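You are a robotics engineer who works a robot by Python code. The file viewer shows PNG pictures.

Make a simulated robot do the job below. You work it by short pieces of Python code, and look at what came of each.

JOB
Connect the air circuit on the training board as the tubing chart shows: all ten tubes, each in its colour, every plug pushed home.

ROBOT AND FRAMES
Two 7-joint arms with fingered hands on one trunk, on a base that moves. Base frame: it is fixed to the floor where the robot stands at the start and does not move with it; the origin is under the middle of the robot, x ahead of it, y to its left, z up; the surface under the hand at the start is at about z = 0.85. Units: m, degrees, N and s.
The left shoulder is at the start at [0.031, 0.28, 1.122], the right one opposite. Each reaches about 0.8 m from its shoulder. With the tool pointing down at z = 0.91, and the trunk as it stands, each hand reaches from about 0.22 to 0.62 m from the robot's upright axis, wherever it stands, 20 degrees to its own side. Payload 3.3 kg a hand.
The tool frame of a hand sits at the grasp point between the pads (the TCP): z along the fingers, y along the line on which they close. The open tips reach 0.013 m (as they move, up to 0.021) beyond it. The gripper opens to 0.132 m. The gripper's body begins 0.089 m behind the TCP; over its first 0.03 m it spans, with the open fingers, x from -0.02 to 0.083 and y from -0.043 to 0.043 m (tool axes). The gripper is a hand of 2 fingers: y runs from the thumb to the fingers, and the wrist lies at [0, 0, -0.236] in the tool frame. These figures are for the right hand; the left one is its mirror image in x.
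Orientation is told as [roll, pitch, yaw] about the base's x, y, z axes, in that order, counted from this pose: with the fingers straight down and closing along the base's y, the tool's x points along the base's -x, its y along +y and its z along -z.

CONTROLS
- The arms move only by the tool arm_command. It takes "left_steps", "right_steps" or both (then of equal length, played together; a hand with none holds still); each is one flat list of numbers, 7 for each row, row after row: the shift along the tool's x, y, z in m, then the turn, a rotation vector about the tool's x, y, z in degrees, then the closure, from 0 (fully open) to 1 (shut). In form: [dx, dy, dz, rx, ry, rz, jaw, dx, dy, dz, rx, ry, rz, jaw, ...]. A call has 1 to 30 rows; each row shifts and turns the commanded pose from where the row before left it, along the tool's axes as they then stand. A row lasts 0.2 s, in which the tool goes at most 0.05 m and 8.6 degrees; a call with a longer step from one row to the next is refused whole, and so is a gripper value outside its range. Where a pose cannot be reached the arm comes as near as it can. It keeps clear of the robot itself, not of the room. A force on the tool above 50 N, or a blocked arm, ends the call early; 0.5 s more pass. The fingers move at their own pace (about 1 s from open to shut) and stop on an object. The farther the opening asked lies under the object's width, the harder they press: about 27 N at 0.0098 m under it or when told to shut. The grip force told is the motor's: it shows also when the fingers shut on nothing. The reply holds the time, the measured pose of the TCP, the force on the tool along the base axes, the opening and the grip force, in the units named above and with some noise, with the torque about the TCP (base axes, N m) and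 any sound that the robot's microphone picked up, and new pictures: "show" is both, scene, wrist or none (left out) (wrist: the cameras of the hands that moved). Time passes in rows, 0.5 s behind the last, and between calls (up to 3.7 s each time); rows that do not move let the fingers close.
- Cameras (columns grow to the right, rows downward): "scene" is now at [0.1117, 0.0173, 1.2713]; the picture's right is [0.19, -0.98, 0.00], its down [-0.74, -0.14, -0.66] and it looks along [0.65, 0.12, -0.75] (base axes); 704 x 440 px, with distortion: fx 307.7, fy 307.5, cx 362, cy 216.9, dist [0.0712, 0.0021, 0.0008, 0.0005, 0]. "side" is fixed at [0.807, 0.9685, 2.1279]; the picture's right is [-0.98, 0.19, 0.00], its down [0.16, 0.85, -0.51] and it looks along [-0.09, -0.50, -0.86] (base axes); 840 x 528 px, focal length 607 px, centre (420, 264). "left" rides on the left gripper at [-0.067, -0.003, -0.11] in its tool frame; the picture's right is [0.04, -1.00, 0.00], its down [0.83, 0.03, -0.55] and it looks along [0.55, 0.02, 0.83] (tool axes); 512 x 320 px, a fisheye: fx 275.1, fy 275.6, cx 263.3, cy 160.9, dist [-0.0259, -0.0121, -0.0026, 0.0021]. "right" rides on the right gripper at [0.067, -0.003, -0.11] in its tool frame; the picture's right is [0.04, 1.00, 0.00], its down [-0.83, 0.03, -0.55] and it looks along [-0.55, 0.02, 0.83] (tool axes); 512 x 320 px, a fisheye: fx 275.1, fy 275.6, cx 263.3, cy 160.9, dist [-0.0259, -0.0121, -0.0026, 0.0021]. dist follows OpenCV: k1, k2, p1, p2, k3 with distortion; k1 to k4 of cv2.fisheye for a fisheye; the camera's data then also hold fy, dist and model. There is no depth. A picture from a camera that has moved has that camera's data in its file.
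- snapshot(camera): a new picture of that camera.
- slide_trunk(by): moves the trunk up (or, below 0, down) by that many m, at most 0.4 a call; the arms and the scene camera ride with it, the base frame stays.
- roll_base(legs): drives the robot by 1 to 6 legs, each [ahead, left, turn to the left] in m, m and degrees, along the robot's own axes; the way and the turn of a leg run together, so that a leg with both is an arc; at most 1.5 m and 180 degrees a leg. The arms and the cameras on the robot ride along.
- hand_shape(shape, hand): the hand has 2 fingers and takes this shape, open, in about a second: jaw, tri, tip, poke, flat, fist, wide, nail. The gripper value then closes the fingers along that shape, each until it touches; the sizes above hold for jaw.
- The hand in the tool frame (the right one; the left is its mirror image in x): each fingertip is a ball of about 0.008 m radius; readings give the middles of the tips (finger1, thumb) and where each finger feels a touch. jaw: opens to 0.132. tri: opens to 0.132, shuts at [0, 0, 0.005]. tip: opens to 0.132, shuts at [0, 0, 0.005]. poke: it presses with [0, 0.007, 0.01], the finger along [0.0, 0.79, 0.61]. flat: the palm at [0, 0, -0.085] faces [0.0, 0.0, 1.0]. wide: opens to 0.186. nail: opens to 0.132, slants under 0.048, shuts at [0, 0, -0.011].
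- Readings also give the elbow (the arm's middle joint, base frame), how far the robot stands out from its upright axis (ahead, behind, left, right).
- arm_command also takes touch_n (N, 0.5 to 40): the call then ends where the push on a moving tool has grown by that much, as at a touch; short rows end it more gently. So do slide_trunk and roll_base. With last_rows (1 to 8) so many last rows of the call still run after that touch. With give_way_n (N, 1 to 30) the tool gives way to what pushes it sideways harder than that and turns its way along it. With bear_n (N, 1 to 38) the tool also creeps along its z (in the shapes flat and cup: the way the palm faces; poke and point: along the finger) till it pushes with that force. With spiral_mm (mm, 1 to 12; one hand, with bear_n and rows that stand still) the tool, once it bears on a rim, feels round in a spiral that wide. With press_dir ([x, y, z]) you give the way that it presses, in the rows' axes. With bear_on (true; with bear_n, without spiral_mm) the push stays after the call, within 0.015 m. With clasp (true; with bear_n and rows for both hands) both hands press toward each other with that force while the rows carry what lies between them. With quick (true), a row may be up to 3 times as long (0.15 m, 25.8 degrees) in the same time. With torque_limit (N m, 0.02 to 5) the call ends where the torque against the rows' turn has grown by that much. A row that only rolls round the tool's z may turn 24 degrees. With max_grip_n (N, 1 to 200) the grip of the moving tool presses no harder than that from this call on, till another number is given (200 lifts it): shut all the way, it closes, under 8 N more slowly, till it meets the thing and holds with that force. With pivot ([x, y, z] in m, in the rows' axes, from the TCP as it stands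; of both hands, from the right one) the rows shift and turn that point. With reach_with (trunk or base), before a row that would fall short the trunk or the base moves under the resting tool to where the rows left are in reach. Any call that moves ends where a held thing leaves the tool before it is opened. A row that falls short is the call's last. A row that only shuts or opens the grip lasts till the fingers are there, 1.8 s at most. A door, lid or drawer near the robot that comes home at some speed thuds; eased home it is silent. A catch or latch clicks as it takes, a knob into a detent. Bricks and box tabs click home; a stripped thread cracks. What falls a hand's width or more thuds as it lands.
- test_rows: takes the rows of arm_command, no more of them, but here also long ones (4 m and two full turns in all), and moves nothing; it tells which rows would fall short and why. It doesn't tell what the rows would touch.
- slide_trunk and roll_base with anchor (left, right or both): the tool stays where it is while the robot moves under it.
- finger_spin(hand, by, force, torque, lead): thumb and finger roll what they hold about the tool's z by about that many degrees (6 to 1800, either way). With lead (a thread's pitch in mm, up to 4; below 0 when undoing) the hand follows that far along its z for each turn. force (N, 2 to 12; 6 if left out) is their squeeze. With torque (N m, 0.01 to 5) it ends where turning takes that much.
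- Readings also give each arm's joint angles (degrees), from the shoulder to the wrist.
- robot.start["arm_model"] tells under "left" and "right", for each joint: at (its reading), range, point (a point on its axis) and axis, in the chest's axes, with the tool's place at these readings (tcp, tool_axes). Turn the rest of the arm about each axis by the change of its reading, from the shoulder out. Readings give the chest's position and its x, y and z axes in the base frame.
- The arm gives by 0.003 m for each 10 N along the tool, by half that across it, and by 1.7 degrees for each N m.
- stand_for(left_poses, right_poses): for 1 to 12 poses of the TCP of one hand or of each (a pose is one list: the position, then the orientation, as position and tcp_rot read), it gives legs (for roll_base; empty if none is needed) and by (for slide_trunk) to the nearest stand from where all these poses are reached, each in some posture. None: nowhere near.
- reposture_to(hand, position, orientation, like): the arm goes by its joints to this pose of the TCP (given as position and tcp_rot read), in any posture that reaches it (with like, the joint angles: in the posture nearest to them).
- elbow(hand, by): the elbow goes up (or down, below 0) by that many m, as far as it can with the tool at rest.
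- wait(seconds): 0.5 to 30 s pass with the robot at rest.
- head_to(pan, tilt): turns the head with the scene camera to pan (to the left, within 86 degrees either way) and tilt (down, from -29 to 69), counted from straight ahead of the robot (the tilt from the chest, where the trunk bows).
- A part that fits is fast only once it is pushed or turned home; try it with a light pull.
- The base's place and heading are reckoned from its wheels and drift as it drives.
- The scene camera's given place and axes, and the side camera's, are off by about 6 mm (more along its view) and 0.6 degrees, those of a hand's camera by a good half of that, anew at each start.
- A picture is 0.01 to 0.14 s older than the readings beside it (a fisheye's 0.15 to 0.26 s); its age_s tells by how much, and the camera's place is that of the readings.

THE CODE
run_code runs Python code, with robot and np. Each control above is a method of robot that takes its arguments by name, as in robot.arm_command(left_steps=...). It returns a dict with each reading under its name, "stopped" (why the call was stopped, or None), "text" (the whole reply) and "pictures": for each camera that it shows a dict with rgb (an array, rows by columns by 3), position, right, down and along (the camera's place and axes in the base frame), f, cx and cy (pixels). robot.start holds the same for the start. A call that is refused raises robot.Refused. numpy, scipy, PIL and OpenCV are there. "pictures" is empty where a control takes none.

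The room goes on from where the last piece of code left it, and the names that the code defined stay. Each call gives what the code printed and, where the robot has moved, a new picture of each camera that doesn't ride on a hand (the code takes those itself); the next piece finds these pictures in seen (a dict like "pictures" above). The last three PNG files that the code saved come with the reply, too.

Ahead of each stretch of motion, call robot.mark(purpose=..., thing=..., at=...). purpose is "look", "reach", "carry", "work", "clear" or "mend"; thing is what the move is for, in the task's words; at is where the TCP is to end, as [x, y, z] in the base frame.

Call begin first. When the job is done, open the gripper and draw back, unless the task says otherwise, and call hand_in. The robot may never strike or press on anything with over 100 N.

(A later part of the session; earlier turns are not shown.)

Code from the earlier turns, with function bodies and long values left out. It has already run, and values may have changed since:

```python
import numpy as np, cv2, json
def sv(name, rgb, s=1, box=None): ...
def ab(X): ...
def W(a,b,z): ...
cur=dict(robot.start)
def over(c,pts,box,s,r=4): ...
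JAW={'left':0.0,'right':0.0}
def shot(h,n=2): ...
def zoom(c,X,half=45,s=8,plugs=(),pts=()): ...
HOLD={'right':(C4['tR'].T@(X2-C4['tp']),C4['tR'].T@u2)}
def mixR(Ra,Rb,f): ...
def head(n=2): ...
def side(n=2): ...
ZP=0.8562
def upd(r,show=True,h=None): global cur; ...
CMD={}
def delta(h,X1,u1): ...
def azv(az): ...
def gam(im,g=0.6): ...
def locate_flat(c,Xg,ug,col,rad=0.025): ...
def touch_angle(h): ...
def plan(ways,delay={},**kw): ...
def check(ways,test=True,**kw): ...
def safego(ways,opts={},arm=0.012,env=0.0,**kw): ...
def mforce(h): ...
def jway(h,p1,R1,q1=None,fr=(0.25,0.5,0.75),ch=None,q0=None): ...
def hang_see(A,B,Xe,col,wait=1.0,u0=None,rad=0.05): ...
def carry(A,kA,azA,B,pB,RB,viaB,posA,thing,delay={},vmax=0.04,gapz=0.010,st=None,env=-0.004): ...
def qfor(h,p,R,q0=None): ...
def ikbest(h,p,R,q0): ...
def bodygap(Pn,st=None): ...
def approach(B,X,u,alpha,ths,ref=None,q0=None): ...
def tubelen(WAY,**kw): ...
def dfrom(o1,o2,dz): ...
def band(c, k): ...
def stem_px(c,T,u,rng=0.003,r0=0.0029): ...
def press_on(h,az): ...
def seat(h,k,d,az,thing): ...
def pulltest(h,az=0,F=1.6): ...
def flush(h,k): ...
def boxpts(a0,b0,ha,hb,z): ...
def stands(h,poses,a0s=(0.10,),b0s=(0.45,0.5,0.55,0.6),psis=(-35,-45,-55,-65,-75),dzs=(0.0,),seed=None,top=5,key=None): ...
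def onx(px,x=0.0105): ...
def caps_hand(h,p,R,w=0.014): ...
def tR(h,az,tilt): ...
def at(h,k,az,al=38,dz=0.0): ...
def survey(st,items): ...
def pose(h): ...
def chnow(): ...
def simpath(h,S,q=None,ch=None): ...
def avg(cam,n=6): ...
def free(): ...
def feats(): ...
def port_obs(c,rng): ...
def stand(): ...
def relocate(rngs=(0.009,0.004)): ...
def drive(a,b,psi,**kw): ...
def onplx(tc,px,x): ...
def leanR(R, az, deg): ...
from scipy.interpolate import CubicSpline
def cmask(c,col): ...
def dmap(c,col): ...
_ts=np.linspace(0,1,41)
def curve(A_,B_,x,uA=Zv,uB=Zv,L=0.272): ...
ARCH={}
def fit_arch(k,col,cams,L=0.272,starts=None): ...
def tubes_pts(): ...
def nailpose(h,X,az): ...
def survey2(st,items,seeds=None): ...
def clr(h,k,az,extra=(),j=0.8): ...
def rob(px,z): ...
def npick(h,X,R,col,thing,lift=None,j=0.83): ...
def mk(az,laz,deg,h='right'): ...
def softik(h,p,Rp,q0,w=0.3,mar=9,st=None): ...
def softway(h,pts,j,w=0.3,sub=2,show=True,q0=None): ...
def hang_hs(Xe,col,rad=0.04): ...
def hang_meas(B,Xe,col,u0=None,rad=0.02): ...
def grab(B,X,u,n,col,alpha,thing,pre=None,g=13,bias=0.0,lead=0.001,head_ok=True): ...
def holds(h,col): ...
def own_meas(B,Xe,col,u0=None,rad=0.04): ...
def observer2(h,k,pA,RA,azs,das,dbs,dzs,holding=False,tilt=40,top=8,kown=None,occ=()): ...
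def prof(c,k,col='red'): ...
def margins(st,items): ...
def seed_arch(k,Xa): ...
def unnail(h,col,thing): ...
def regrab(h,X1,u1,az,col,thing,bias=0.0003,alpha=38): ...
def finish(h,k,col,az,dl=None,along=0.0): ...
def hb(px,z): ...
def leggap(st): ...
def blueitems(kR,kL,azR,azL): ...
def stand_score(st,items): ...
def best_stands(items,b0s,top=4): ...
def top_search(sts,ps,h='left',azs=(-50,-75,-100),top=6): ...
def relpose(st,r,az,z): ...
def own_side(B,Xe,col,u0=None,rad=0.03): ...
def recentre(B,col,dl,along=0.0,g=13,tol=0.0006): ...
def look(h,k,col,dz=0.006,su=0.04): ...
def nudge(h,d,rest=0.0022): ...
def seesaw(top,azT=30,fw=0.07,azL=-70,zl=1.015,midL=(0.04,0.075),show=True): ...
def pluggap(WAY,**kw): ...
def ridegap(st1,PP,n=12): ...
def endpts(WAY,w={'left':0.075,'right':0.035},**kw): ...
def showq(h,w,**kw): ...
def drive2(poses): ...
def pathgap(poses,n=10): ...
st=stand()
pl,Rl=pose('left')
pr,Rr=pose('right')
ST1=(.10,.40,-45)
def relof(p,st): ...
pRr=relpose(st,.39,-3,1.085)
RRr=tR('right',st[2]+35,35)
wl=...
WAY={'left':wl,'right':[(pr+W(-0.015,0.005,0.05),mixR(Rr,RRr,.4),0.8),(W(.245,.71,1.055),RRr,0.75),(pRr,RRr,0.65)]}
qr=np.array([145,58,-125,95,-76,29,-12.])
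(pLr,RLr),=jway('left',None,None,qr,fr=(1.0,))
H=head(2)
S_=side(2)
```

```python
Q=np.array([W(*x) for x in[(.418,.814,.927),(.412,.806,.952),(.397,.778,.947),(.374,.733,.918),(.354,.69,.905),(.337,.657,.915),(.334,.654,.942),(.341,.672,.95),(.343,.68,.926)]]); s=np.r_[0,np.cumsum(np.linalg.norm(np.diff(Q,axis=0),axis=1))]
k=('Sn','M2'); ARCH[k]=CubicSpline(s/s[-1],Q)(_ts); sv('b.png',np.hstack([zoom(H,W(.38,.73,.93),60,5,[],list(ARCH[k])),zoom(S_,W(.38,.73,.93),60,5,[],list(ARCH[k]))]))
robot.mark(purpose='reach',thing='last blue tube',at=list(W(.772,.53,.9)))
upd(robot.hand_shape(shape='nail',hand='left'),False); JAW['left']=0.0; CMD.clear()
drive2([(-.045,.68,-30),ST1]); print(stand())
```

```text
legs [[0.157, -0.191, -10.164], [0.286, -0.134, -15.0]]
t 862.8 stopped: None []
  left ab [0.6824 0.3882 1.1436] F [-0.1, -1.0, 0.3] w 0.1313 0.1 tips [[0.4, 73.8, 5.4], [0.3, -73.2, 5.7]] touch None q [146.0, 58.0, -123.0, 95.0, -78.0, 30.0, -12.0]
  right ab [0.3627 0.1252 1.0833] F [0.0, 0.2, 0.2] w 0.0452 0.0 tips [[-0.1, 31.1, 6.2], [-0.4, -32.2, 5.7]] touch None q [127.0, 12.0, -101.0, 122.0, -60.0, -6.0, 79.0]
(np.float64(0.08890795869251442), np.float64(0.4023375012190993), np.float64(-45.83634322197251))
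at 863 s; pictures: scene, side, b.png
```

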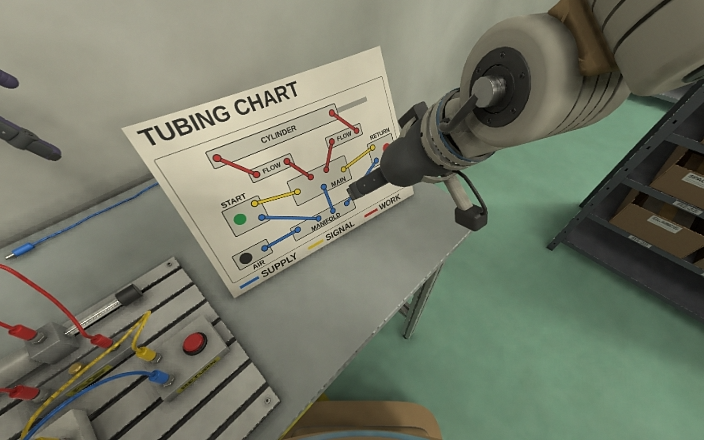

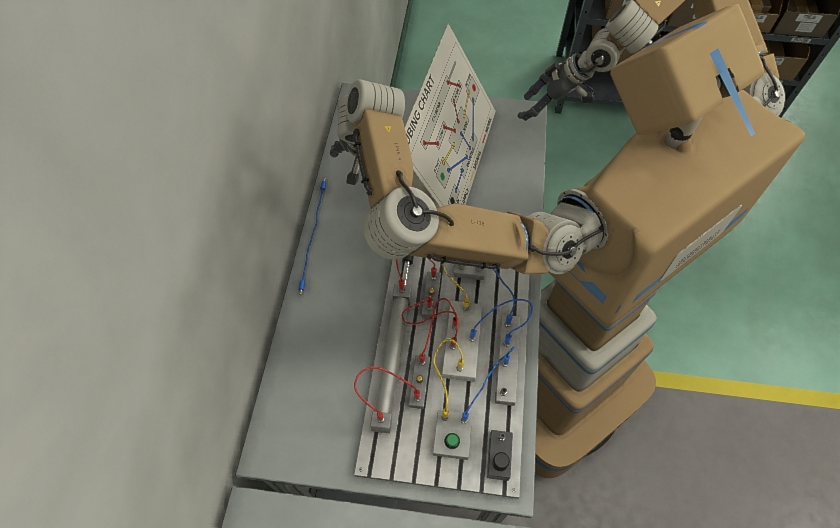

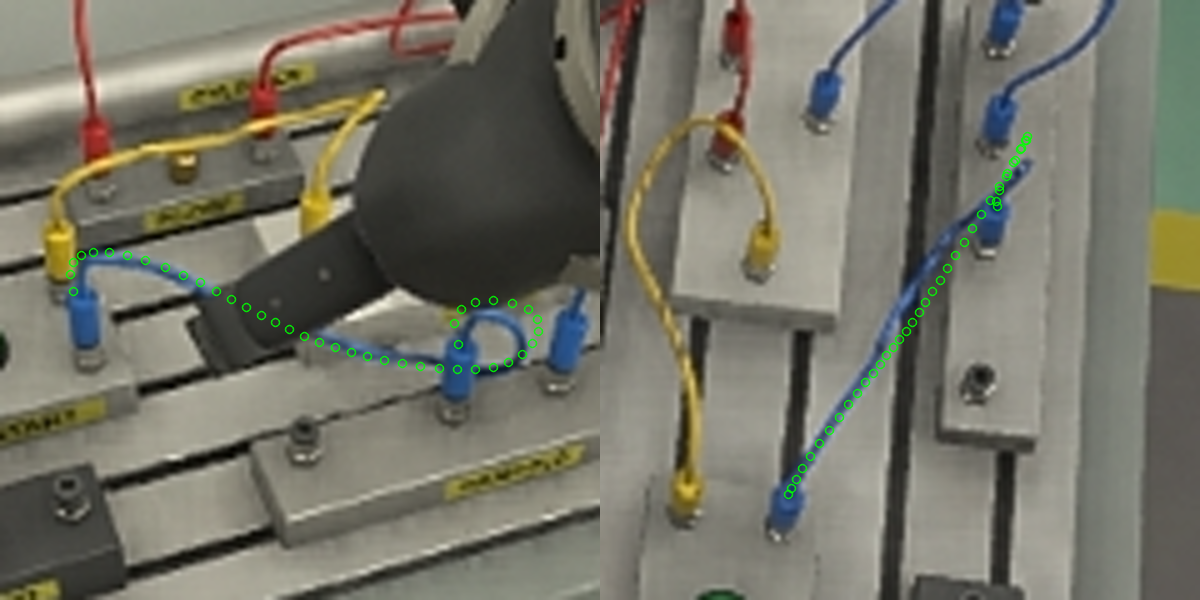

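```python
H=head(3); Xh,uh=locate_flat(H,W(.828,.536,ZP),W(-.1,1,0),'blue'); sv('b.png',zoom(H,Xh,16,18,[(Xh,uh)]))
Rk=tR('left',-88,0); p0,R0=pose('left'); pA=np.r_[(Xh+W(-.058,-.004,0))[:2],0.905]
wl=softway('left',[(W(.74,.46,1.07),mixR(R0,Rk,.5)),(pA+W(-.003,-.008,.07),Rk,1),(pA,Rk,9)],0.0)
showq('left',wl,vmax=0.035)
robot.mark(purpose='reach',thing='last blue tube',at=list(pA))
r=safego({'left':wl},env=0.02,vmax=0.035)
if r: C=shot('left',3); Xp,up=locate_flat(C,Xh,uh,'blue'); sv('a.png',gam(over(C,[Xp],(0,0,512,320),2),0.6)); print((C['tR'].T@(Xp-C['tp'])*1000).round(1),cur['left_fingertips'])
```

```text
plug [0.8237 0.5328 0.8562] dir [-0.095  0.995  0.   ] r,L 0.0062 0.0242 n 49 rms px 0.25
[0.74 0.46 1.07] z [ 0.13 -0.29 -0.95] x [ 0.03 -0.96  0.29] [147, 65, -138, 89, -76, 21, -21]
[0.763 0.521 0.975] z [ 0.05 -0.02 -1.  ] x [ 0.04 -1.    0.03] [126, 60, -138, 74, -75, 19, -32]
[0.766 0.529 0.905] z [ 0. -0. -1.] x [ 0.03 -1.    0.  ] [112, 58, -138, 67, -66, 21, -33]
[[144, 58, -122, 93, -79, 28, -14], [142, 62, -123, 89, -82, 24, -20], [138, 68, -123, 87, -83, 17, -24], [130, 66, -125, 79, -84, 15, -31], [119, 62, -126, 71, -81, 14, -35], [107, 61, -123, 65, -76, 15, -38], [104, 60, -121, 63, -75, 15, -39]]
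left q [ 104.   60. -121.   63.  -75.   15.  -39.] ikerr 0.0 {'chart': (0.07, 0), 'table': (0.041, 11), 'wall': (0.021, 11), 'parts': (0.064, 11), 'tubes': (0.053, 6)}
arm-arm 0.318 at 0 of 12 end 0.352
   ['every row is in reach']
t 865.8 stopped: None []
  left ab [0.7723 0.5513 0.9049] F [0.2, 0.0, 0.6] w 0.1312 0.1 tips [[0.4, 73.8, 5.4], [0.3, -73.2, 5.7]] touch None q [111.0, 60.0, -132.0, 67.0, -71.0, 18.0, -36.0]
   meas-cmd left [0.5 1.7 0.7] [ 0.2   0.12 -0.03]
  err left [0.5 1.7 0.7] 0.23
plug [0.8265 0.532  0.8562] dir [-0.067  0.998  0.   ] r,L 0.0062 0.0242 n 85 rms px 0.13
[  0.6 -60.4  49.3] [[0.0004, 0.0738, 0.0054], [0.0003, -0.0732, 0.0057]]
at 866 s; pictures: scene, side, b.png, a.png
```

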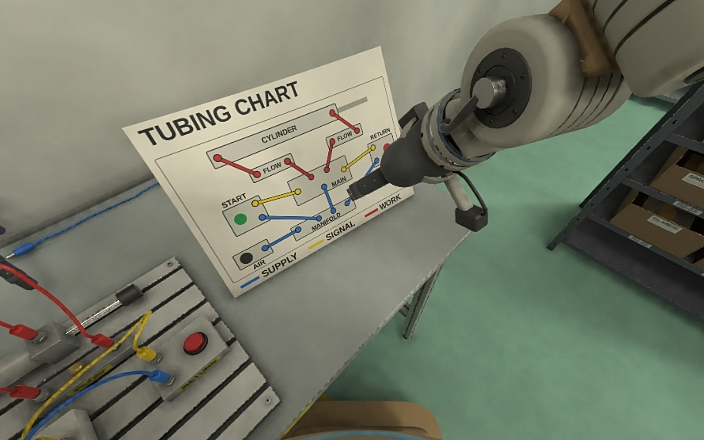

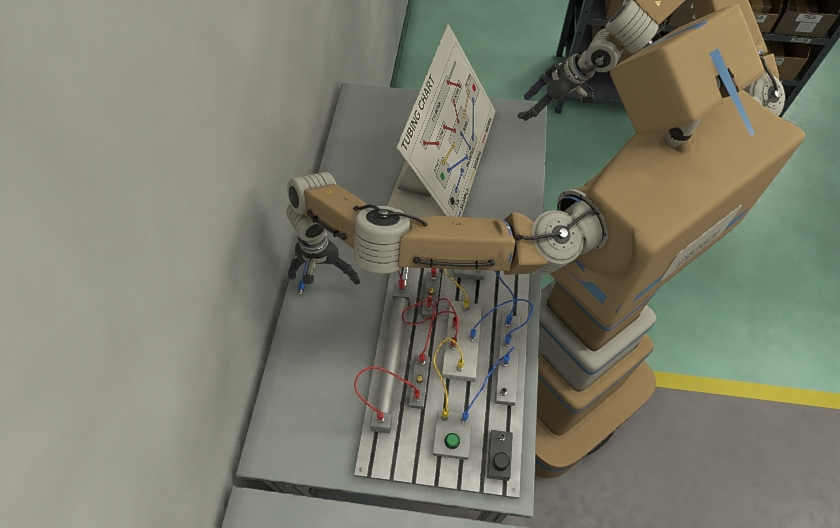

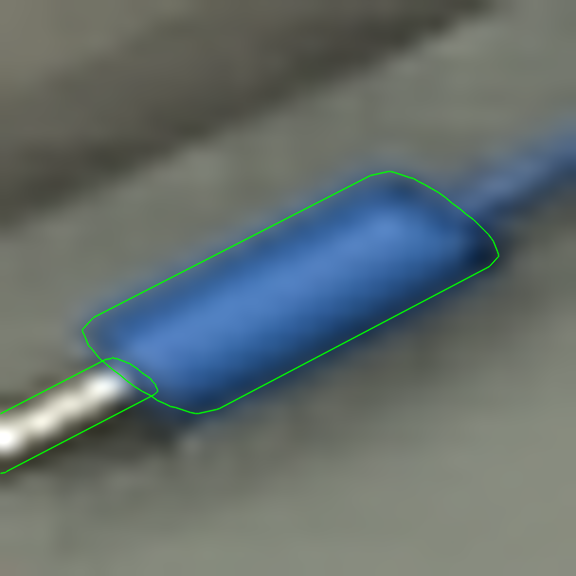

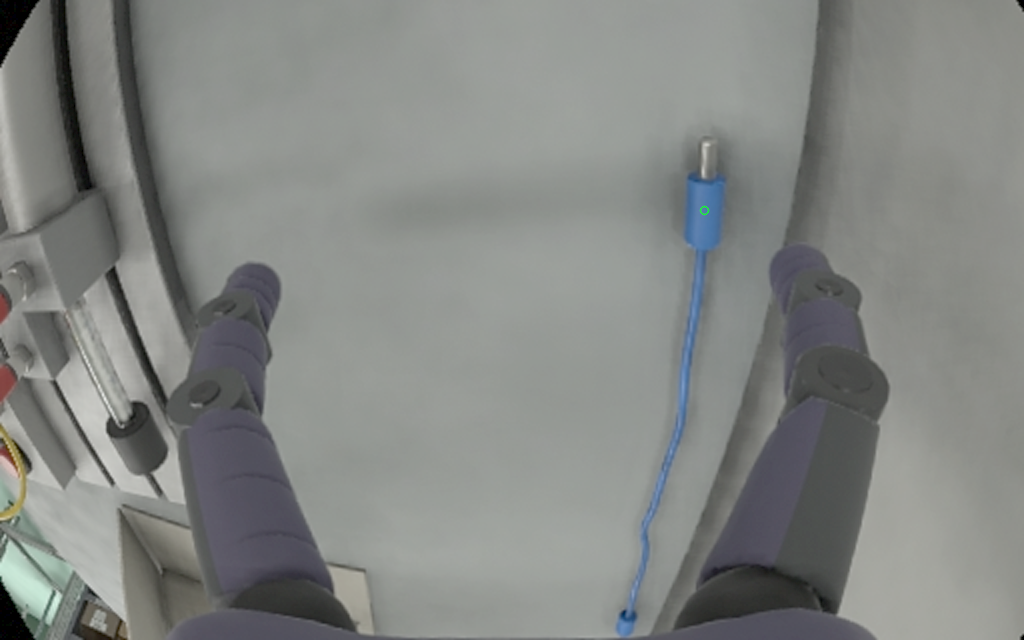

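```python
p0,R0=pose('left'); yv=R0[:,1].copy(); yv[2]=0; yv/=np.linalg.norm(yv); print(ab(yv))
pD=np.r_[(Xp-up*0.005+yv*(0.0732-0.0185))[:2],0.8658]; pE=pD+yv*0.038
robot.mark(purpose='work',thing='rake the last blue tube away from the wall',at=list(pE))
r=safego({'left':[(pD+[0,0,0.018],Rk,0.0),(pD,Rk,0.0),(pD+yv*0.004,Rk,0.0),(pE,Rk,0.0)]},opts=dict(touch_n=4),env=0.0,vmax=0.007)
C=shot('left',3); Xp2,up2=locate_flat(C,Xp+yv*0.032,up,'blue'); sv('a.png',gam(over(C,[Xp2],(0,0,512,320),2),0.6))
```

```text
[-0.9994 -0.0343  0.    ]
left q [  93.   65. -108.   74.  -74.    5.  -33.] ikerr 0.0 {'chart': (0.189, 13), 'table': (0.001, 11), 'wall': (0.014, 4), 'parts': (0.017, 13), 'tubes': (0.059, 13)}
arm-arm 0.351 at 5 of 14 end 0.351
   ['every row is in reach']
t 869.7 stopped: None []
  left ab [0.7408 0.5429 0.8649] F [-0.7, -0.9, 0.4] w 0.1312 0.0 tips [[0.4, 73.8, 5.4], [-0.1, -73.5, 4.6]] touch None q [103.0, 65.0, -123.0, 78.0, -69.0, 9.0, -29.0]
   meas-cmd left [ 0.5  2.  -1.2] [ 0.11 -0.02 -0.05]
  err left [ 0.1  0.2 -2.1] 0.17
plug [0.7935 0.5315 0.8562] dir [-0.195  0.981  0.   ] r,L 0.0062 0.0242 n 88 rms px 0.15
at 870 s; pictures: scene, side, a.png
```

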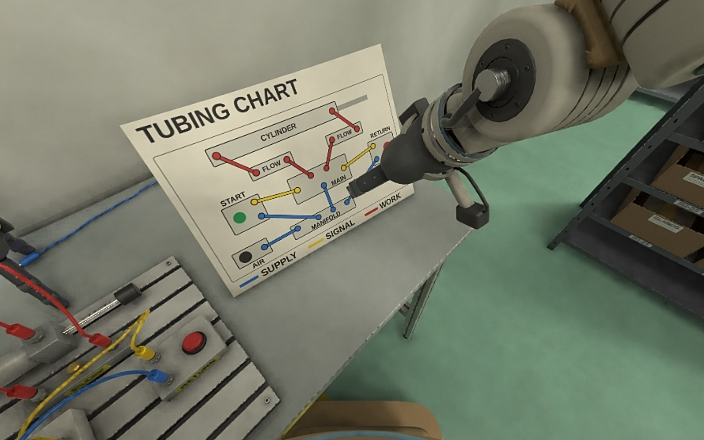

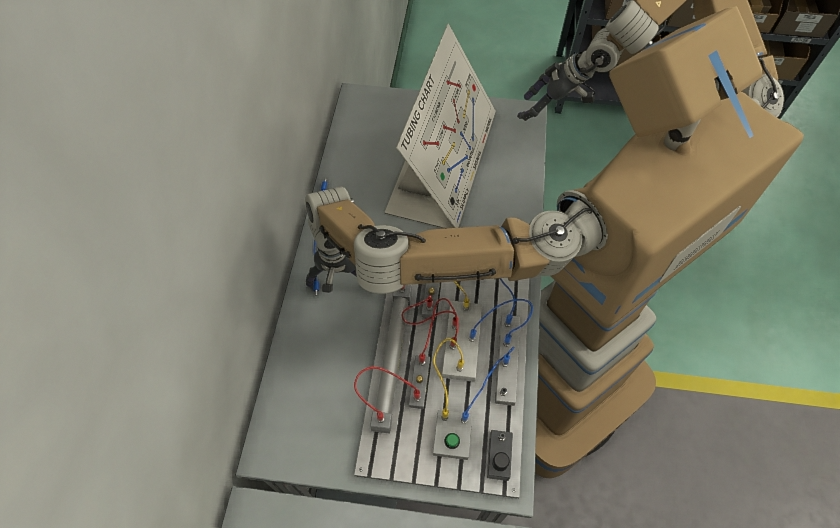

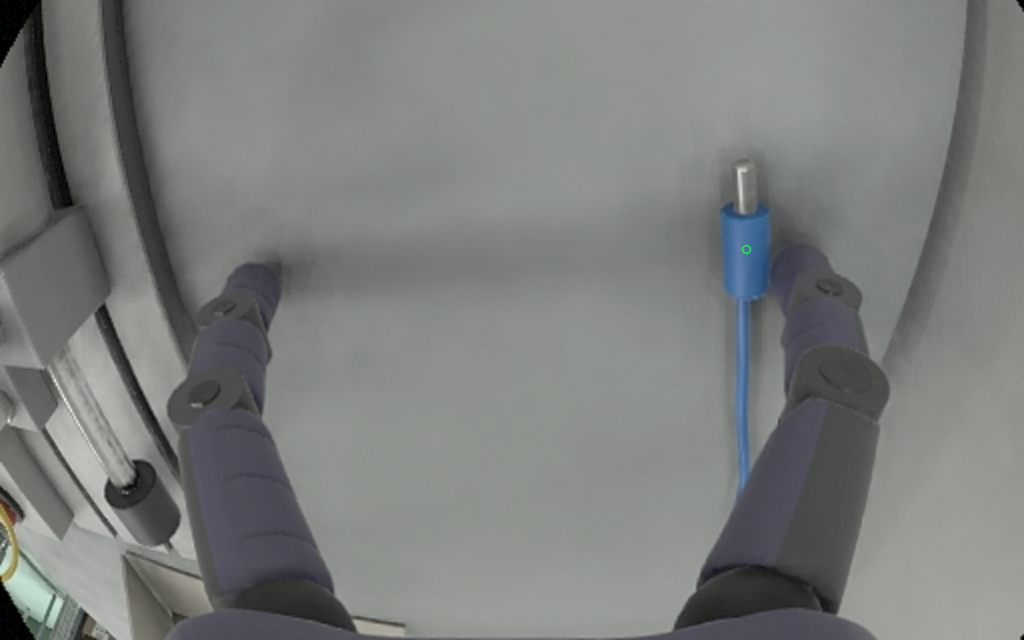

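```python
azp=np.degrees(np.arctan2(-ab(up2)[1],-ab(up2)[0])); Rn_=tR('left',azp,0); p0,R0=pose('left'); pA=np.r_[Xp2[:2],0.89]
robot.mark(purpose='reach',thing='last blue tube',at=list(pA))
r=safego({'left':[(p0-yv*0.004+[0,0,0.012],R0,0.0),(p0-yv*0.012+[0,0,0.027],R0,0.1),((p0+pA)/2+[0,0,0.016],mixR(R0,Rn_,.6),0.6),(pA,Rn_,0.83)]},env=-0.002,vmax=0.012)
if r: C=shot('left',3); Xp,up=locate_flat(C,Xp2,up2,'blue'); sv('a.png',zoom(C,Xp,70,4,[(Xp,up)]))
```

```text
left q [  96.   53. -117.   43.  -76.   19.  -41.] ikerr 0.0 {'chart': (0.188, 0), 'table': (0.003, 0), 'wall': (0.034, 8), 'parts': (0.019, 0), 'tubes': (0.057, 1)}
arm-arm 0.352 at 8 of 9 end 0.352
   ['every row is in reach']
t 872.7 stopped: None []
  left ab [0.8    0.5521 0.8919] F [-0.2, -0.6, 0.2] w 0.0217 0.2 tips [[-0.6, 14.8, -11.8], [-0.8, -20.5, -12.3]] touch None q [102.0, 55.0, -125.0, 50.0, -72.0, 22.0, -36.0]
   meas-cmd left [ 0.2  2.2 -1. ] [-0.13  0.    0.05]
  err left [-0.3  0.3  0.3] 0.26
plug [0.7928 0.5319 0.8562] dir [-0.206  0.979  0.   ] r,L 0.0062 0.0242 n 95 rms px 0.14
at 873 s; pictures: scene, side, a.png
```

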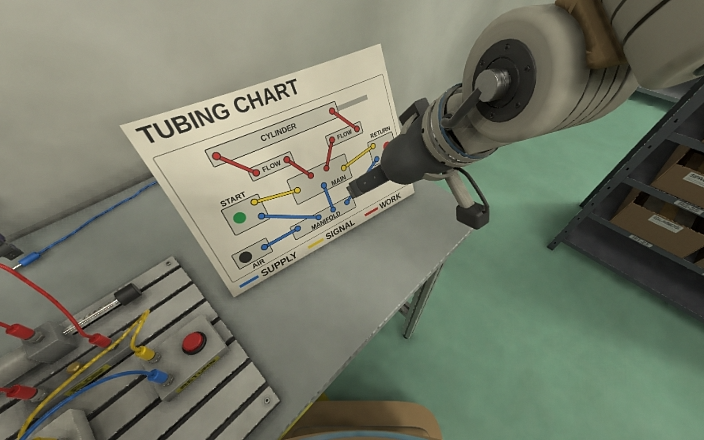

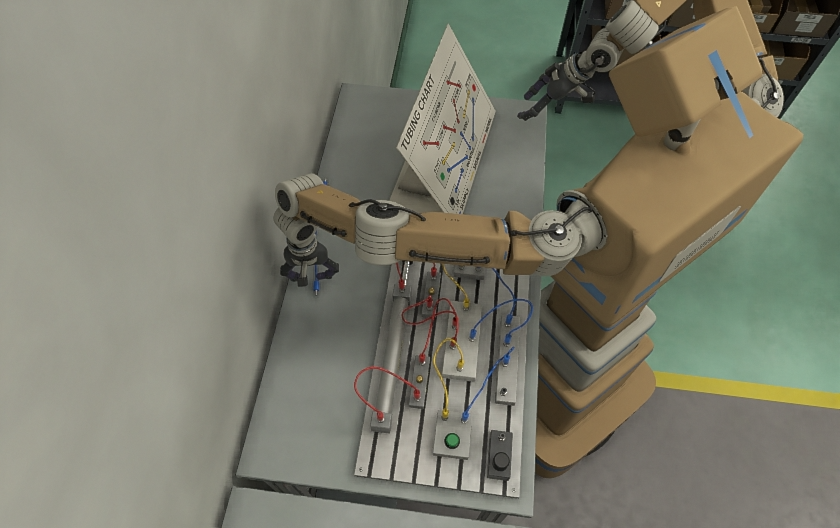

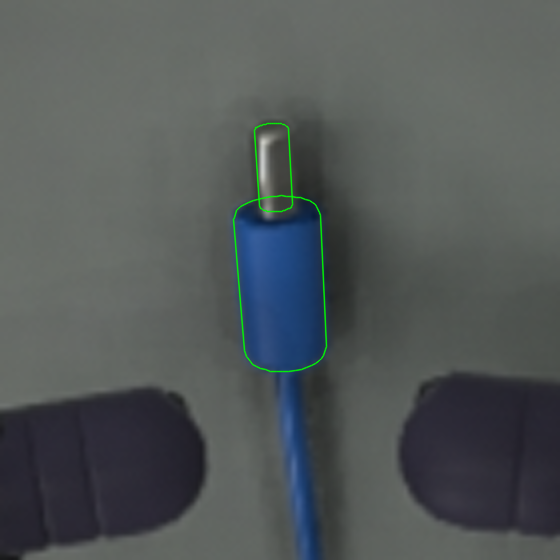

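```python
npick('left',Xp+Rn_@np.array([0,0.0015,0]),Rn_,'blue','last blue tube'); print(touch_angle('left'),cur['left_finger_force'])
```

```text
t 874.1 stopped: None []
  left ab [0.797  0.5533 0.8527] F [0.3, 0.6, 0.0] w 0.0227 0.1 tips [[0.0, 18.7, -10.7], [0.1, -19.3, -10.8]] touch None q [95.0, 54.0, -124.0, 50.0, -67.0, 21.0, -34.0]
   meas-cmd left [0.8 3.4 0.3] [ 0.21 -0.01  0.08]
  err left [0.5 1.3 1.3] 0.33
t 877.7 stopped: None []
  left ab [0.7981 0.554  0.8501] F [1.0, 0.3, 3.7] w 0.0072 7.0 tips [[-0.1, 10.3, -11.4], [-0.4, -12.7, -12.2]] touch [[-0.0006, 0.005, -0.0078], [0.0012, -0.007, -0.0083]] q [94.0, 54.0, -124.0, 49.0, -66.0, 21.0, -34.0]
t 878.7 stopped: None []
  left ab [0.7967 0.5523 0.8718] F [-0.8, -1.6, -0.2] w 0.0066 9.8 tips [[-0.1, 10.3, -11.4], [-0.4, -12.7, -12.2]] touch [[-0.0001, 0.0047, -0.006], [0.0006, -0.0077, -0.0078]] q [98.0, 55.0, -124.0, 52.0, -70.0, 20.0, -35.0]
   meas-cmd left [-0.1 -0.3 -0. ] [-0.05  0.02 -0.18]
left in tool [ 1.3 -2.1 -8. ] alpha 92.0 side -0.1 delta -13.2 ahead -0.8 tip [-22.8  -2.2  -8.8]
n-offset 4.9 mm, tips 23.0 apart 9.8
at 879 s; pictures: scene, side, a.png
```

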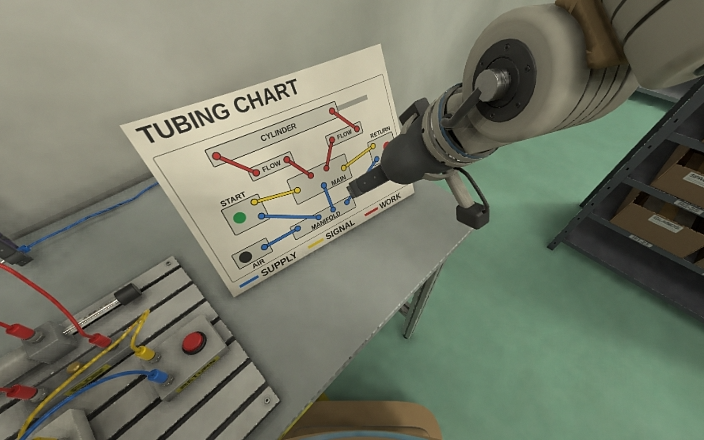

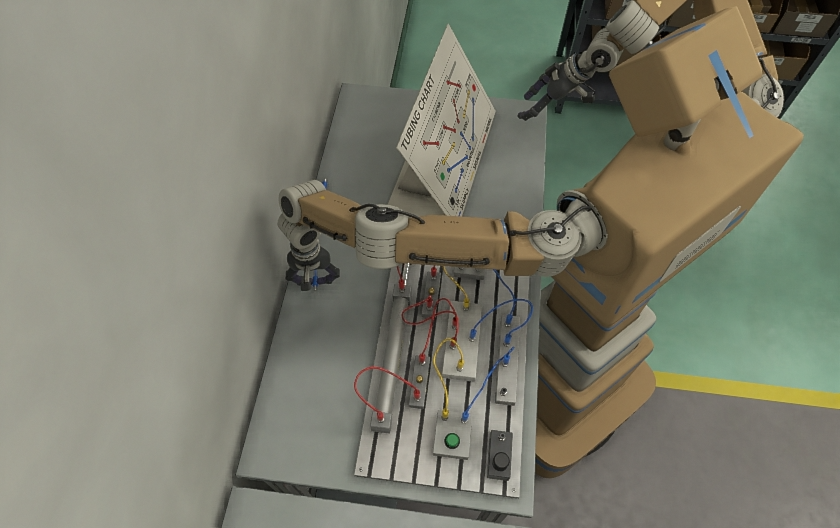

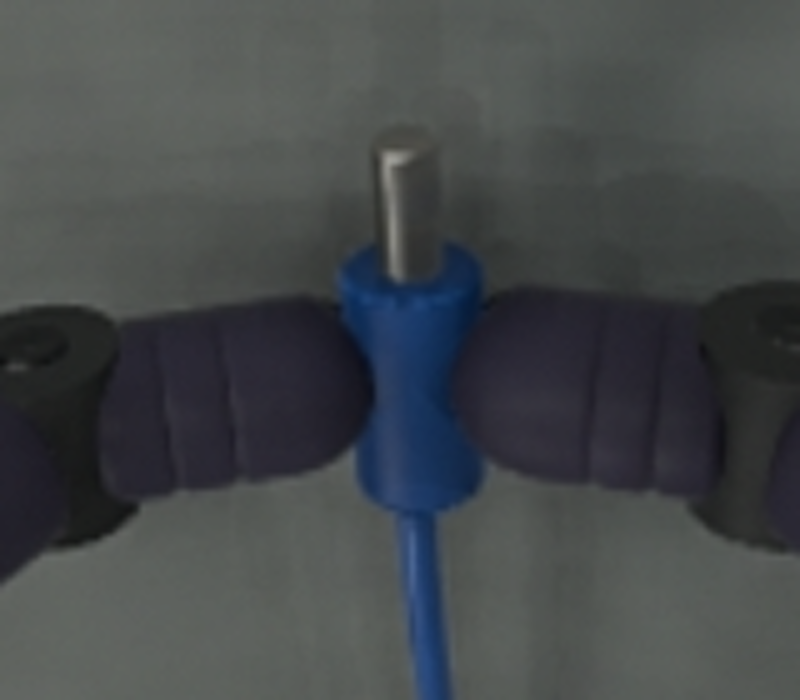

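```python
wl=softway('left',[(W(.785,.49,1.0),mk(-80,-60,8,'left')),(W(.77,.44,1.15),mk(-82,-60,25,'left')),(W(.75,.395,1.30),mk(-84,-70,45,'left')),(W(.70,.35,1.41),mk(-85,-80,60,'left')),(W(.60,.285,1.43),mk(-90,-90,60,'left')),(W(.495,.215,1.41),mk(-97,-97,56,'left'))],1.0)
showq('left',wl,vmax=0.03)
rows,S=plan({'left':wl},vmax=0.03); qs=np.array([x[0] for x in simpath('left',S['left'])])
if qs[:,0].min()>85 and qs[:,1].max()<88:
    robot.mark(purpose='carry',thing='last blue tube',at=list(wl[-1][0]))
    r=safego({'left':wl},vmax=0.03)
    if r: print(touch_angle('left'),cur['left_finger_force'])
```

```text
[0.785 0.49  1.   ] z [ 0.03 -0.21 -0.98] x [ 0.15 -0.97  0.21] [124, 59, -132, 61, -75, 28, -34]
[0.77 0.44 1.15] z [ 0.13 -0.48 -0.87] x [ 0.04 -0.87  0.48] [151, 60, -138, 71, -76, 35, -29]
[0.75  0.395 1.3  ] z [ 0.2  -0.71 -0.68] x [-0.04 -0.7   0.71] [161, 56, -131, 68, -75, 40, -24]
[0.7  0.35 1.41] z [ 0.13 -0.86 -0.49] x [-0.06 -0.5   0.86] [161, 52, -117, 61, -75, 46, -16]
[0.6   0.285 1.43 ] z [-0.06 -0.83 -0.56] x [-0.08 -0.55  0.83] [159, 42, -110, 64, -75, 52, -5]
[0.495 0.215 1.41 ] z [-0.19 -0.71 -0.68] x [-0.16 -0.66  0.74] [154, 30, -101, 68, -74, 54, 5]
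[[98, 55, -121, 49, -72, 20, -37], [105, 58, -117, 54, -78, 18, -38], [114, 60, -116, 57, -82, 20, -39], [125, 62, -119, 62, -84, 23, -37], [135, 63, -122, 66, -84, 26, -35], [143, 62, -123, 68, -84, 29, -34], [149, 60, -123, 67, -84, 32, -32], [153, 58, -120, 65, -84, 34, -30], [155, 55, -118, 60, -84, 38, -29], [158, 50, -119, 54, -82, 45, -27], [159, 50, -113, 58, -79, 46, -18], [159, 45, -112, 60, -78, 50, -12], [158, 41, -109, 64, -76, 52, -4], [157, 36, -107, 67, -73, 54, 2], [155, 31, -105, 69, -70, 55, 7], [155, 30, -105, 70, -69, 55, 9]]
left q [ 155.   30. -105.   70.  -69.   55.    9.] ikerr 0.0001 {'chart': (0.176, 10), 'table': (0.018, 0), 'wall': (0.042, 0), 'parts': (0.127, 0), 'tubes': (0.128, 4)}
arm-arm 0.246 at 29 of 30 end 0.246
   ['every row is in reach']
t 885.2 stopped: None []
  left ab [0.507  0.2297 1.4093] F [0.0, -0.7, -0.1] w 0.006 9.6 tips [[-0.1, 10.3, -11.4], [-0.4, -12.7, -12.2]] touch [[0.0011, 0.0048, -0.0064], [0.0009, -0.0067, -0.0077]] q [155.0, 30.0, -103.0, 69.0, -72.0, 54.0, 7.0]
   meas-cmd left [ 1.   0.3 -1.3] [-0.13 -0.06 -0.14]
  err left [ 2.1 -0.7 -1.5] 0.12
n-offset 4.7 mm, tips 23.0 apart 9.6
at 886 s; pictures: scene, side
```

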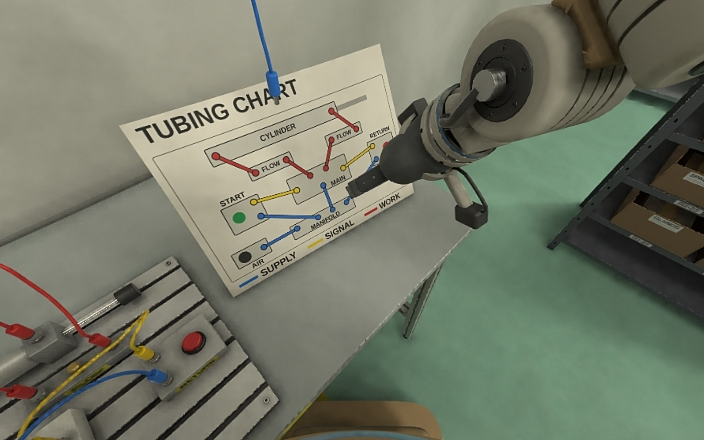

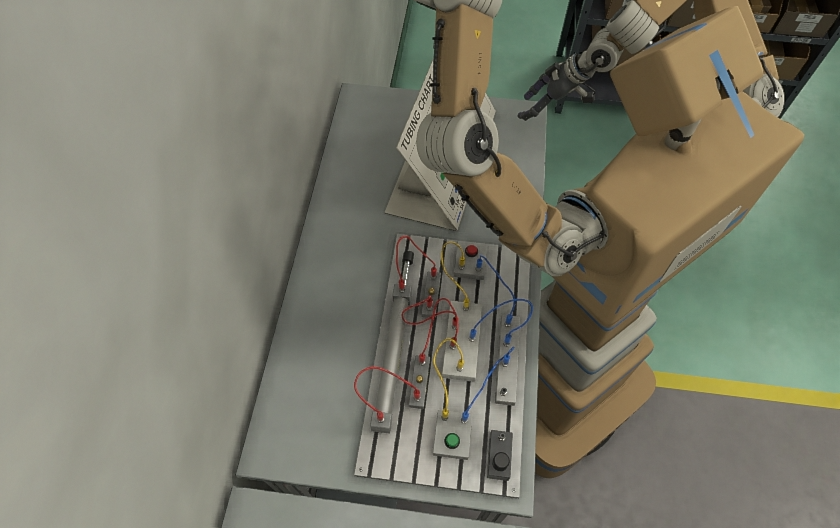

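```python
for st_ in [(-.10,.98,-22,.1),(-.11,.96,-20,.1),(-.12,.94,-20,.1),(-.13,.96,-18,.1),(-.12,1.0,-22,.1),(-.14,.94,-15,.1)]: margins(st_,blueitems('M1','AIR',5,-70)[:4]); print('   leg',leggap(st_))
pathgap([(-.06,.68,-28),(-.12,.96,-20)])
```

```text
(-0.1, 0.98, -22, 0.1) RM1 26/0.39/0.18 | LAIR 32/0.37/0.17 | Lobs 30/0.36/0.16 | Robs 17/0.31/0.05
   leg 0.093
(-0.11, 0.96, -20, 0.1) RM1 25/0.40/0.18 | LAIR 33/0.38/0.18 | Lobs 31/0.36/0.16 | Robs 16/0.32/0.05
   leg 0.106
(-0.12, 0.94, -20, 0.1) RM1 24/0.41/0.18 | LAIR 34/0.37/0.18 | Lobs 31/0.35/0.17 | Robs 13/0.34/0.06
   leg 0.116
(-0.13, 0.96, -18, 0.1) RM1 26/0.41/0.19 | LAIR 34/0.40/0.20 | Lobs 32/0.38/0.19 | Robs 17/0.33/0.07
   leg 0.129
(-0.12, 1.0, -22, 0.1) RM1 29/0.41/0.20 | LAIR 33/0.40/0.20 | Lobs 31/0.38/0.18 | Robs 19/0.32/0.08
   leg 0.114
(-0.14, 0.94, -15, 0.1) RM1 24/0.40/0.19 | LAIR 35/0.41/0.21 | Lobs 33/0.39/0.20 | Robs 15/0.34/0.07
   leg 0.145
leg gap 0.076 amax 0.089
at 886 s; pictures: none, as the robot has not moved
```

```python
route=[(-.06,.68,-28),(-.12,.97,-20)]
robot.mark(purpose='carry',thing='last blue tube to AIR and manifold port 1',at=list(relpose(route[-1],.45,21,1.41)))
drive2(route); H=relocate(); print(touch_angle('left'),cur['left_finger_force'])
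p0,R0=pose('left'); X0=hang_hs(p0+W(.015,-.052,-.24),'blue'); off=X0-p0; print(ab(p0),ab(off))
```

```text
legs [[-0.287, 0.133, 17.836], [-0.173, 0.241, 8.0]]
t 891.1 stopped: None []
  left ab [0.3228 0.9909 1.4097] F [0.7, 0.1, -0.1] w 0.0062 10.0 tips [[-0.1, 10.3, -11.4], [-0.4, -12.7, -12.2]] touch [[0.0008, 0.0036, -0.0065], [0.0011, -0.0065, -0.0071]] q [155.0, 30.0, -102.0, 69.0, -72.0, 54.0, 7.0]
  right ab [0.2396 0.8329 1.0848] F [0.0, -0.3, -0.4] w 0.0452 0.0 tips [[-0.1, 31.1, 6.2], [-0.4, -32.2, 5.7]] touch None q [128.0, 12.0, -101.0, 122.0, -60.0, -6.0, 79.0]
n 1 shift mm [-0.6 -2.2] deg 0.0 res [0.]
n 1 shift mm [-0.1  0. ] deg 0.0 res [0.]
stand [ -0.126   0.964 -19.336]
n-offset 5.0 mm, tips 23.0 apart 10.0
[0.3346 0.9137 1.1774] [array([-1.2,  0.6]), array([ 0., -1.])]
[0.3223 0.9746 1.4096] [ 0.0122 -0.0609 -0.2321]
at 893 s; pictures: scene, side
```

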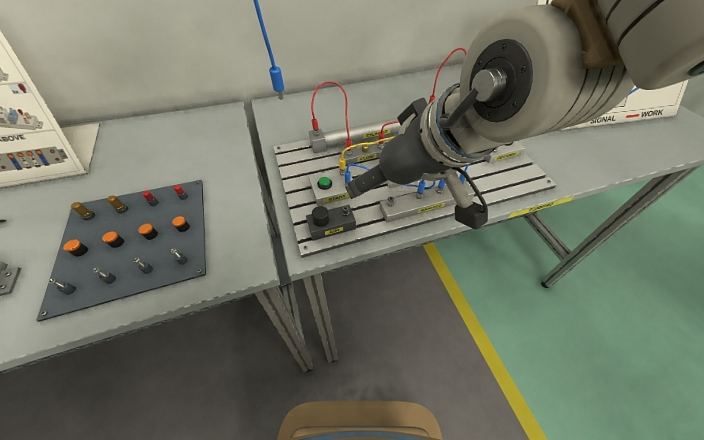

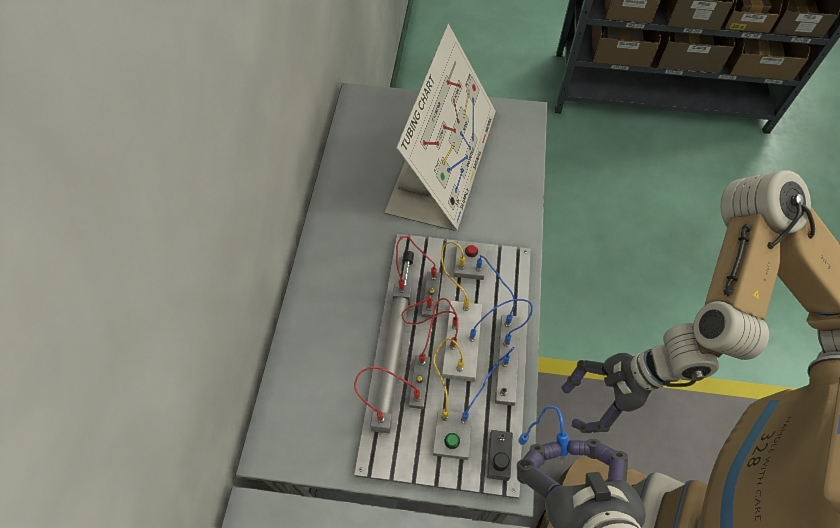

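```python
tgt=W(.325,.925,1.37); wl=softway('left',[(tgt,R0,0.6)],1.0)
Xe=tgt+off; Rr=tR('right',18,35); pr=Xe-Rr[:,2]*0.045-azv(18)*0.015; print(ab(Xe),ab(pr))
robot.mark(purpose='reach',thing='free plug of the last blue tube',at=list(pr))
r=safego({'left':wl,'right':[(pr,Rr,0.65)]},vmax=0.02)
if r:
    upd(robot.wait(seconds=1.0),False); X1,u1=own_side('right',Xe,'blue',rad=0.04)
```

```text
[0.325 0.925 1.37 ] z [ 0.12 -0.69 -0.71] x [ 0.14 -0.7   0.7 ] [147, 26, -99, 71, -67, 49, 12]
[0.3372 0.8641 1.1379] [0.2984 0.8515 1.1747]
left q [ 148.   27. -101.   72.  -65.   50.   13.] ikerr 0.0 {'chart': (0.719, 7), 'table': (0.412, 7), 'wall': (0.512, 7), 'parts': (0.437, 7), 'tubes': (0.424, 7)}
right q [133.   3. -97.  93. -62.  12.  62.] ikerr 0.0 {'chart': (0.546, 0), 'table': (0.224, 0), 'wall': (0.565, 7), 'parts': (0.177, 0), 'tubes': (0.186, 0)}
arm-arm 0.102 at 7 of 8 end 0.102
   ['every row is in reach']
t 894.6 stopped: None []
  left ab [0.3271 0.9386 1.3706] F [-0.3, 0.1, -0.6] w 0.0063 10.3 tips [[-0.1, 10.3, -11.4], [-0.4, -12.7, -12.2]] touch [[0.0007, 0.0038, -0.005], [0.0008, -0.0075, -0.0065]] q [147.0, 26.0, -98.0, 72.0, -68.0, 48.0, 12.0]
  right ab [0.2996 0.8668 1.177 ] F [0.1, -0.3, 0.7] w 0.0452 0.1 tips [[-0.1, 31.1, 6.2], [-0.4, -32.2, 5.7]] touch None q [134.0, 4.0, -97.0, 94.0, -62.0, 12.0, 63.0]
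   meas-cmd left [ 2.7 -0.3  1.1] [-0.01  0.15 -0.11]
   meas-cmd right [-0.5 -0.4  2.3] [-0.23 -0.1   0.09]
  err left [ 2.7 -0.2  1.2] 0.19
  err right [-0.4 -0.5  2.3] 0.27
own [0.338  0.8709 1.1379] [-0.0011  0.0373 -0.9993]
at 897 s; pictures: scene, side, a.png
```

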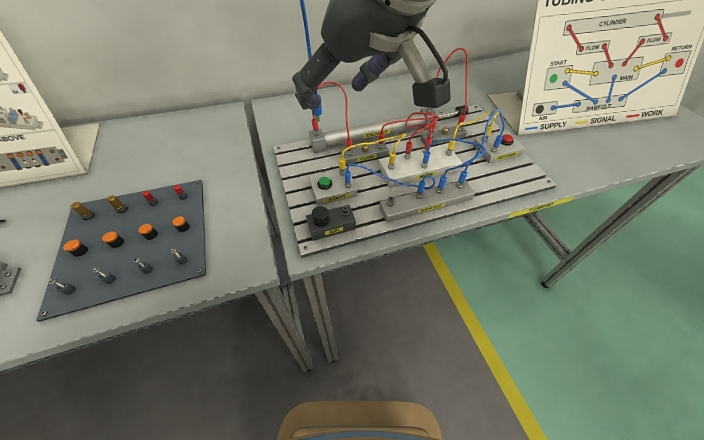

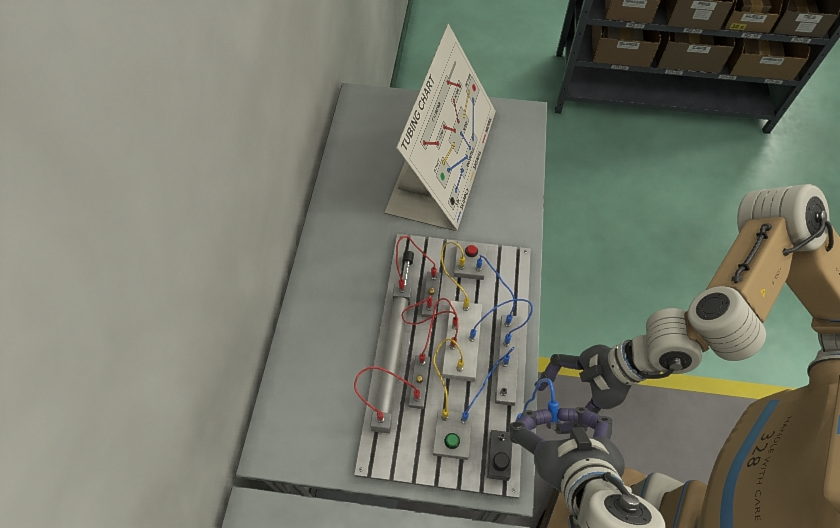

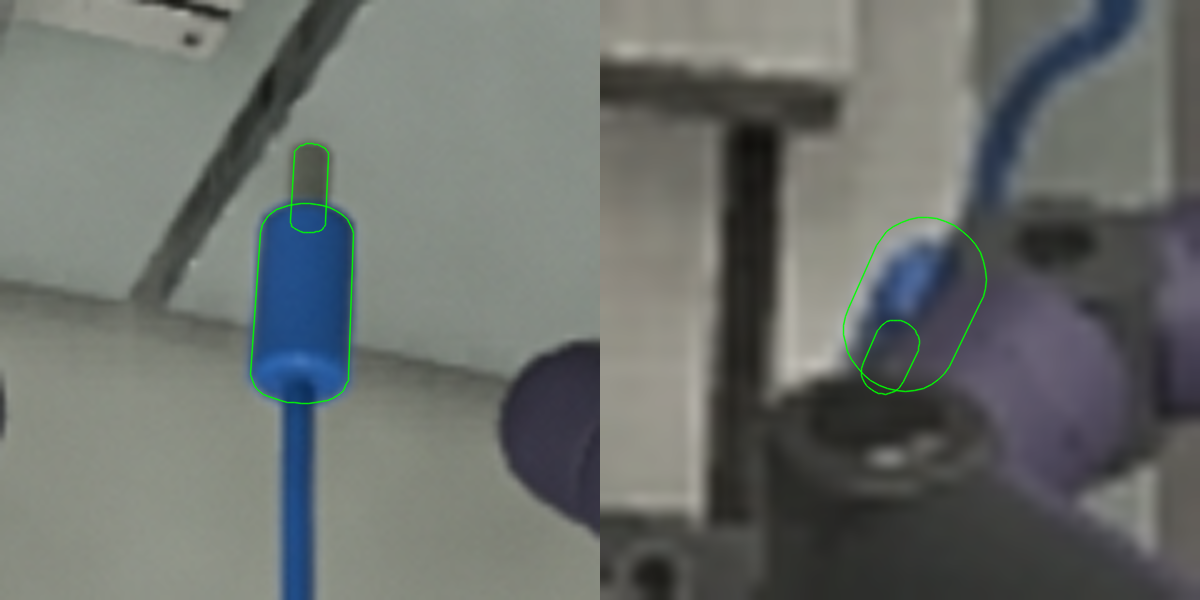

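```python
n=azv(18); n=n-(n@u1)*u1; n/=np.linalg.norm(n)
ok=grab('right',X1,u1,n,'blue',36,'free plug of the last blue tube',bias=-0.0007,lead=0,head_ok=False); print(ok,cur['right_finger_force'],delta('right',*HOLD['right']),'left',touch_angle('left'),cur['left_finger_force'])
print({k:round(v[1],2) for k,v in port_obs(head(3),0.006).items()})
```

```text
t 898.4 stopped: None []
  right ab [0.3363 0.8873 1.1425] F [0.0, 0.4, 0.0] w 0.0269 0.1 tips [[0.4, 21.2, 5.5], [0.3, -22.5, 5.4]] touch None q [128.0, -1.0, -102.0, 87.0, -56.0, 8.0, 61.0]
   meas-cmd right [-0.5 -0.1  1.4] [-0.1   0.19  0.05]
  err right [-0.2  0.4 -0.9] 0.33
right in tool [ 0.6 -1.   3.7] alpha 35.8 side -0.5 delta -1.3 ahead -0.9 tip [14.6 -1.2 23.2]
delta by head -1.4 [array([ 0.4, -0.9]), array([ 0. , -0.4])]
shift [ 1.7  0.  -1.2]
t 901.1 stopped: None []
  right ab [0.3349 0.8869 1.143 ] F [-0.4, 0.0, 0.5] w 0.0102 13.1 tips [[0.1, 12.9, 4.2], [0.1, -11.2, 3.9]] touch [[0.002, 0.007, 0.0044], [-0.0005, -0.0058, 0.0044]] q [129.0, -0.0, -102.0, 88.0, -56.0, 8.0, 61.0]
   meas-cmd right [1.  0.3 3.7] [-0.06  0.18  0.22]
right in tool [-0.3  1.1  4.5] alpha 35.8 side -0.5 delta -0.2 ahead -0.8 tip [13.8  0.8 24. ]
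n-offset -0.3 mm, tips 24.1 apart
True 13.1 (np.float64(0.6), np.float64(-0.1)) left n-offset 5.6 mm, tips 23.0 apart 10.2
{'AIR': np.float32(0.53), 'M1': np.float32(0.79)}
at 901 s; pictures: scene, side, b.png
```

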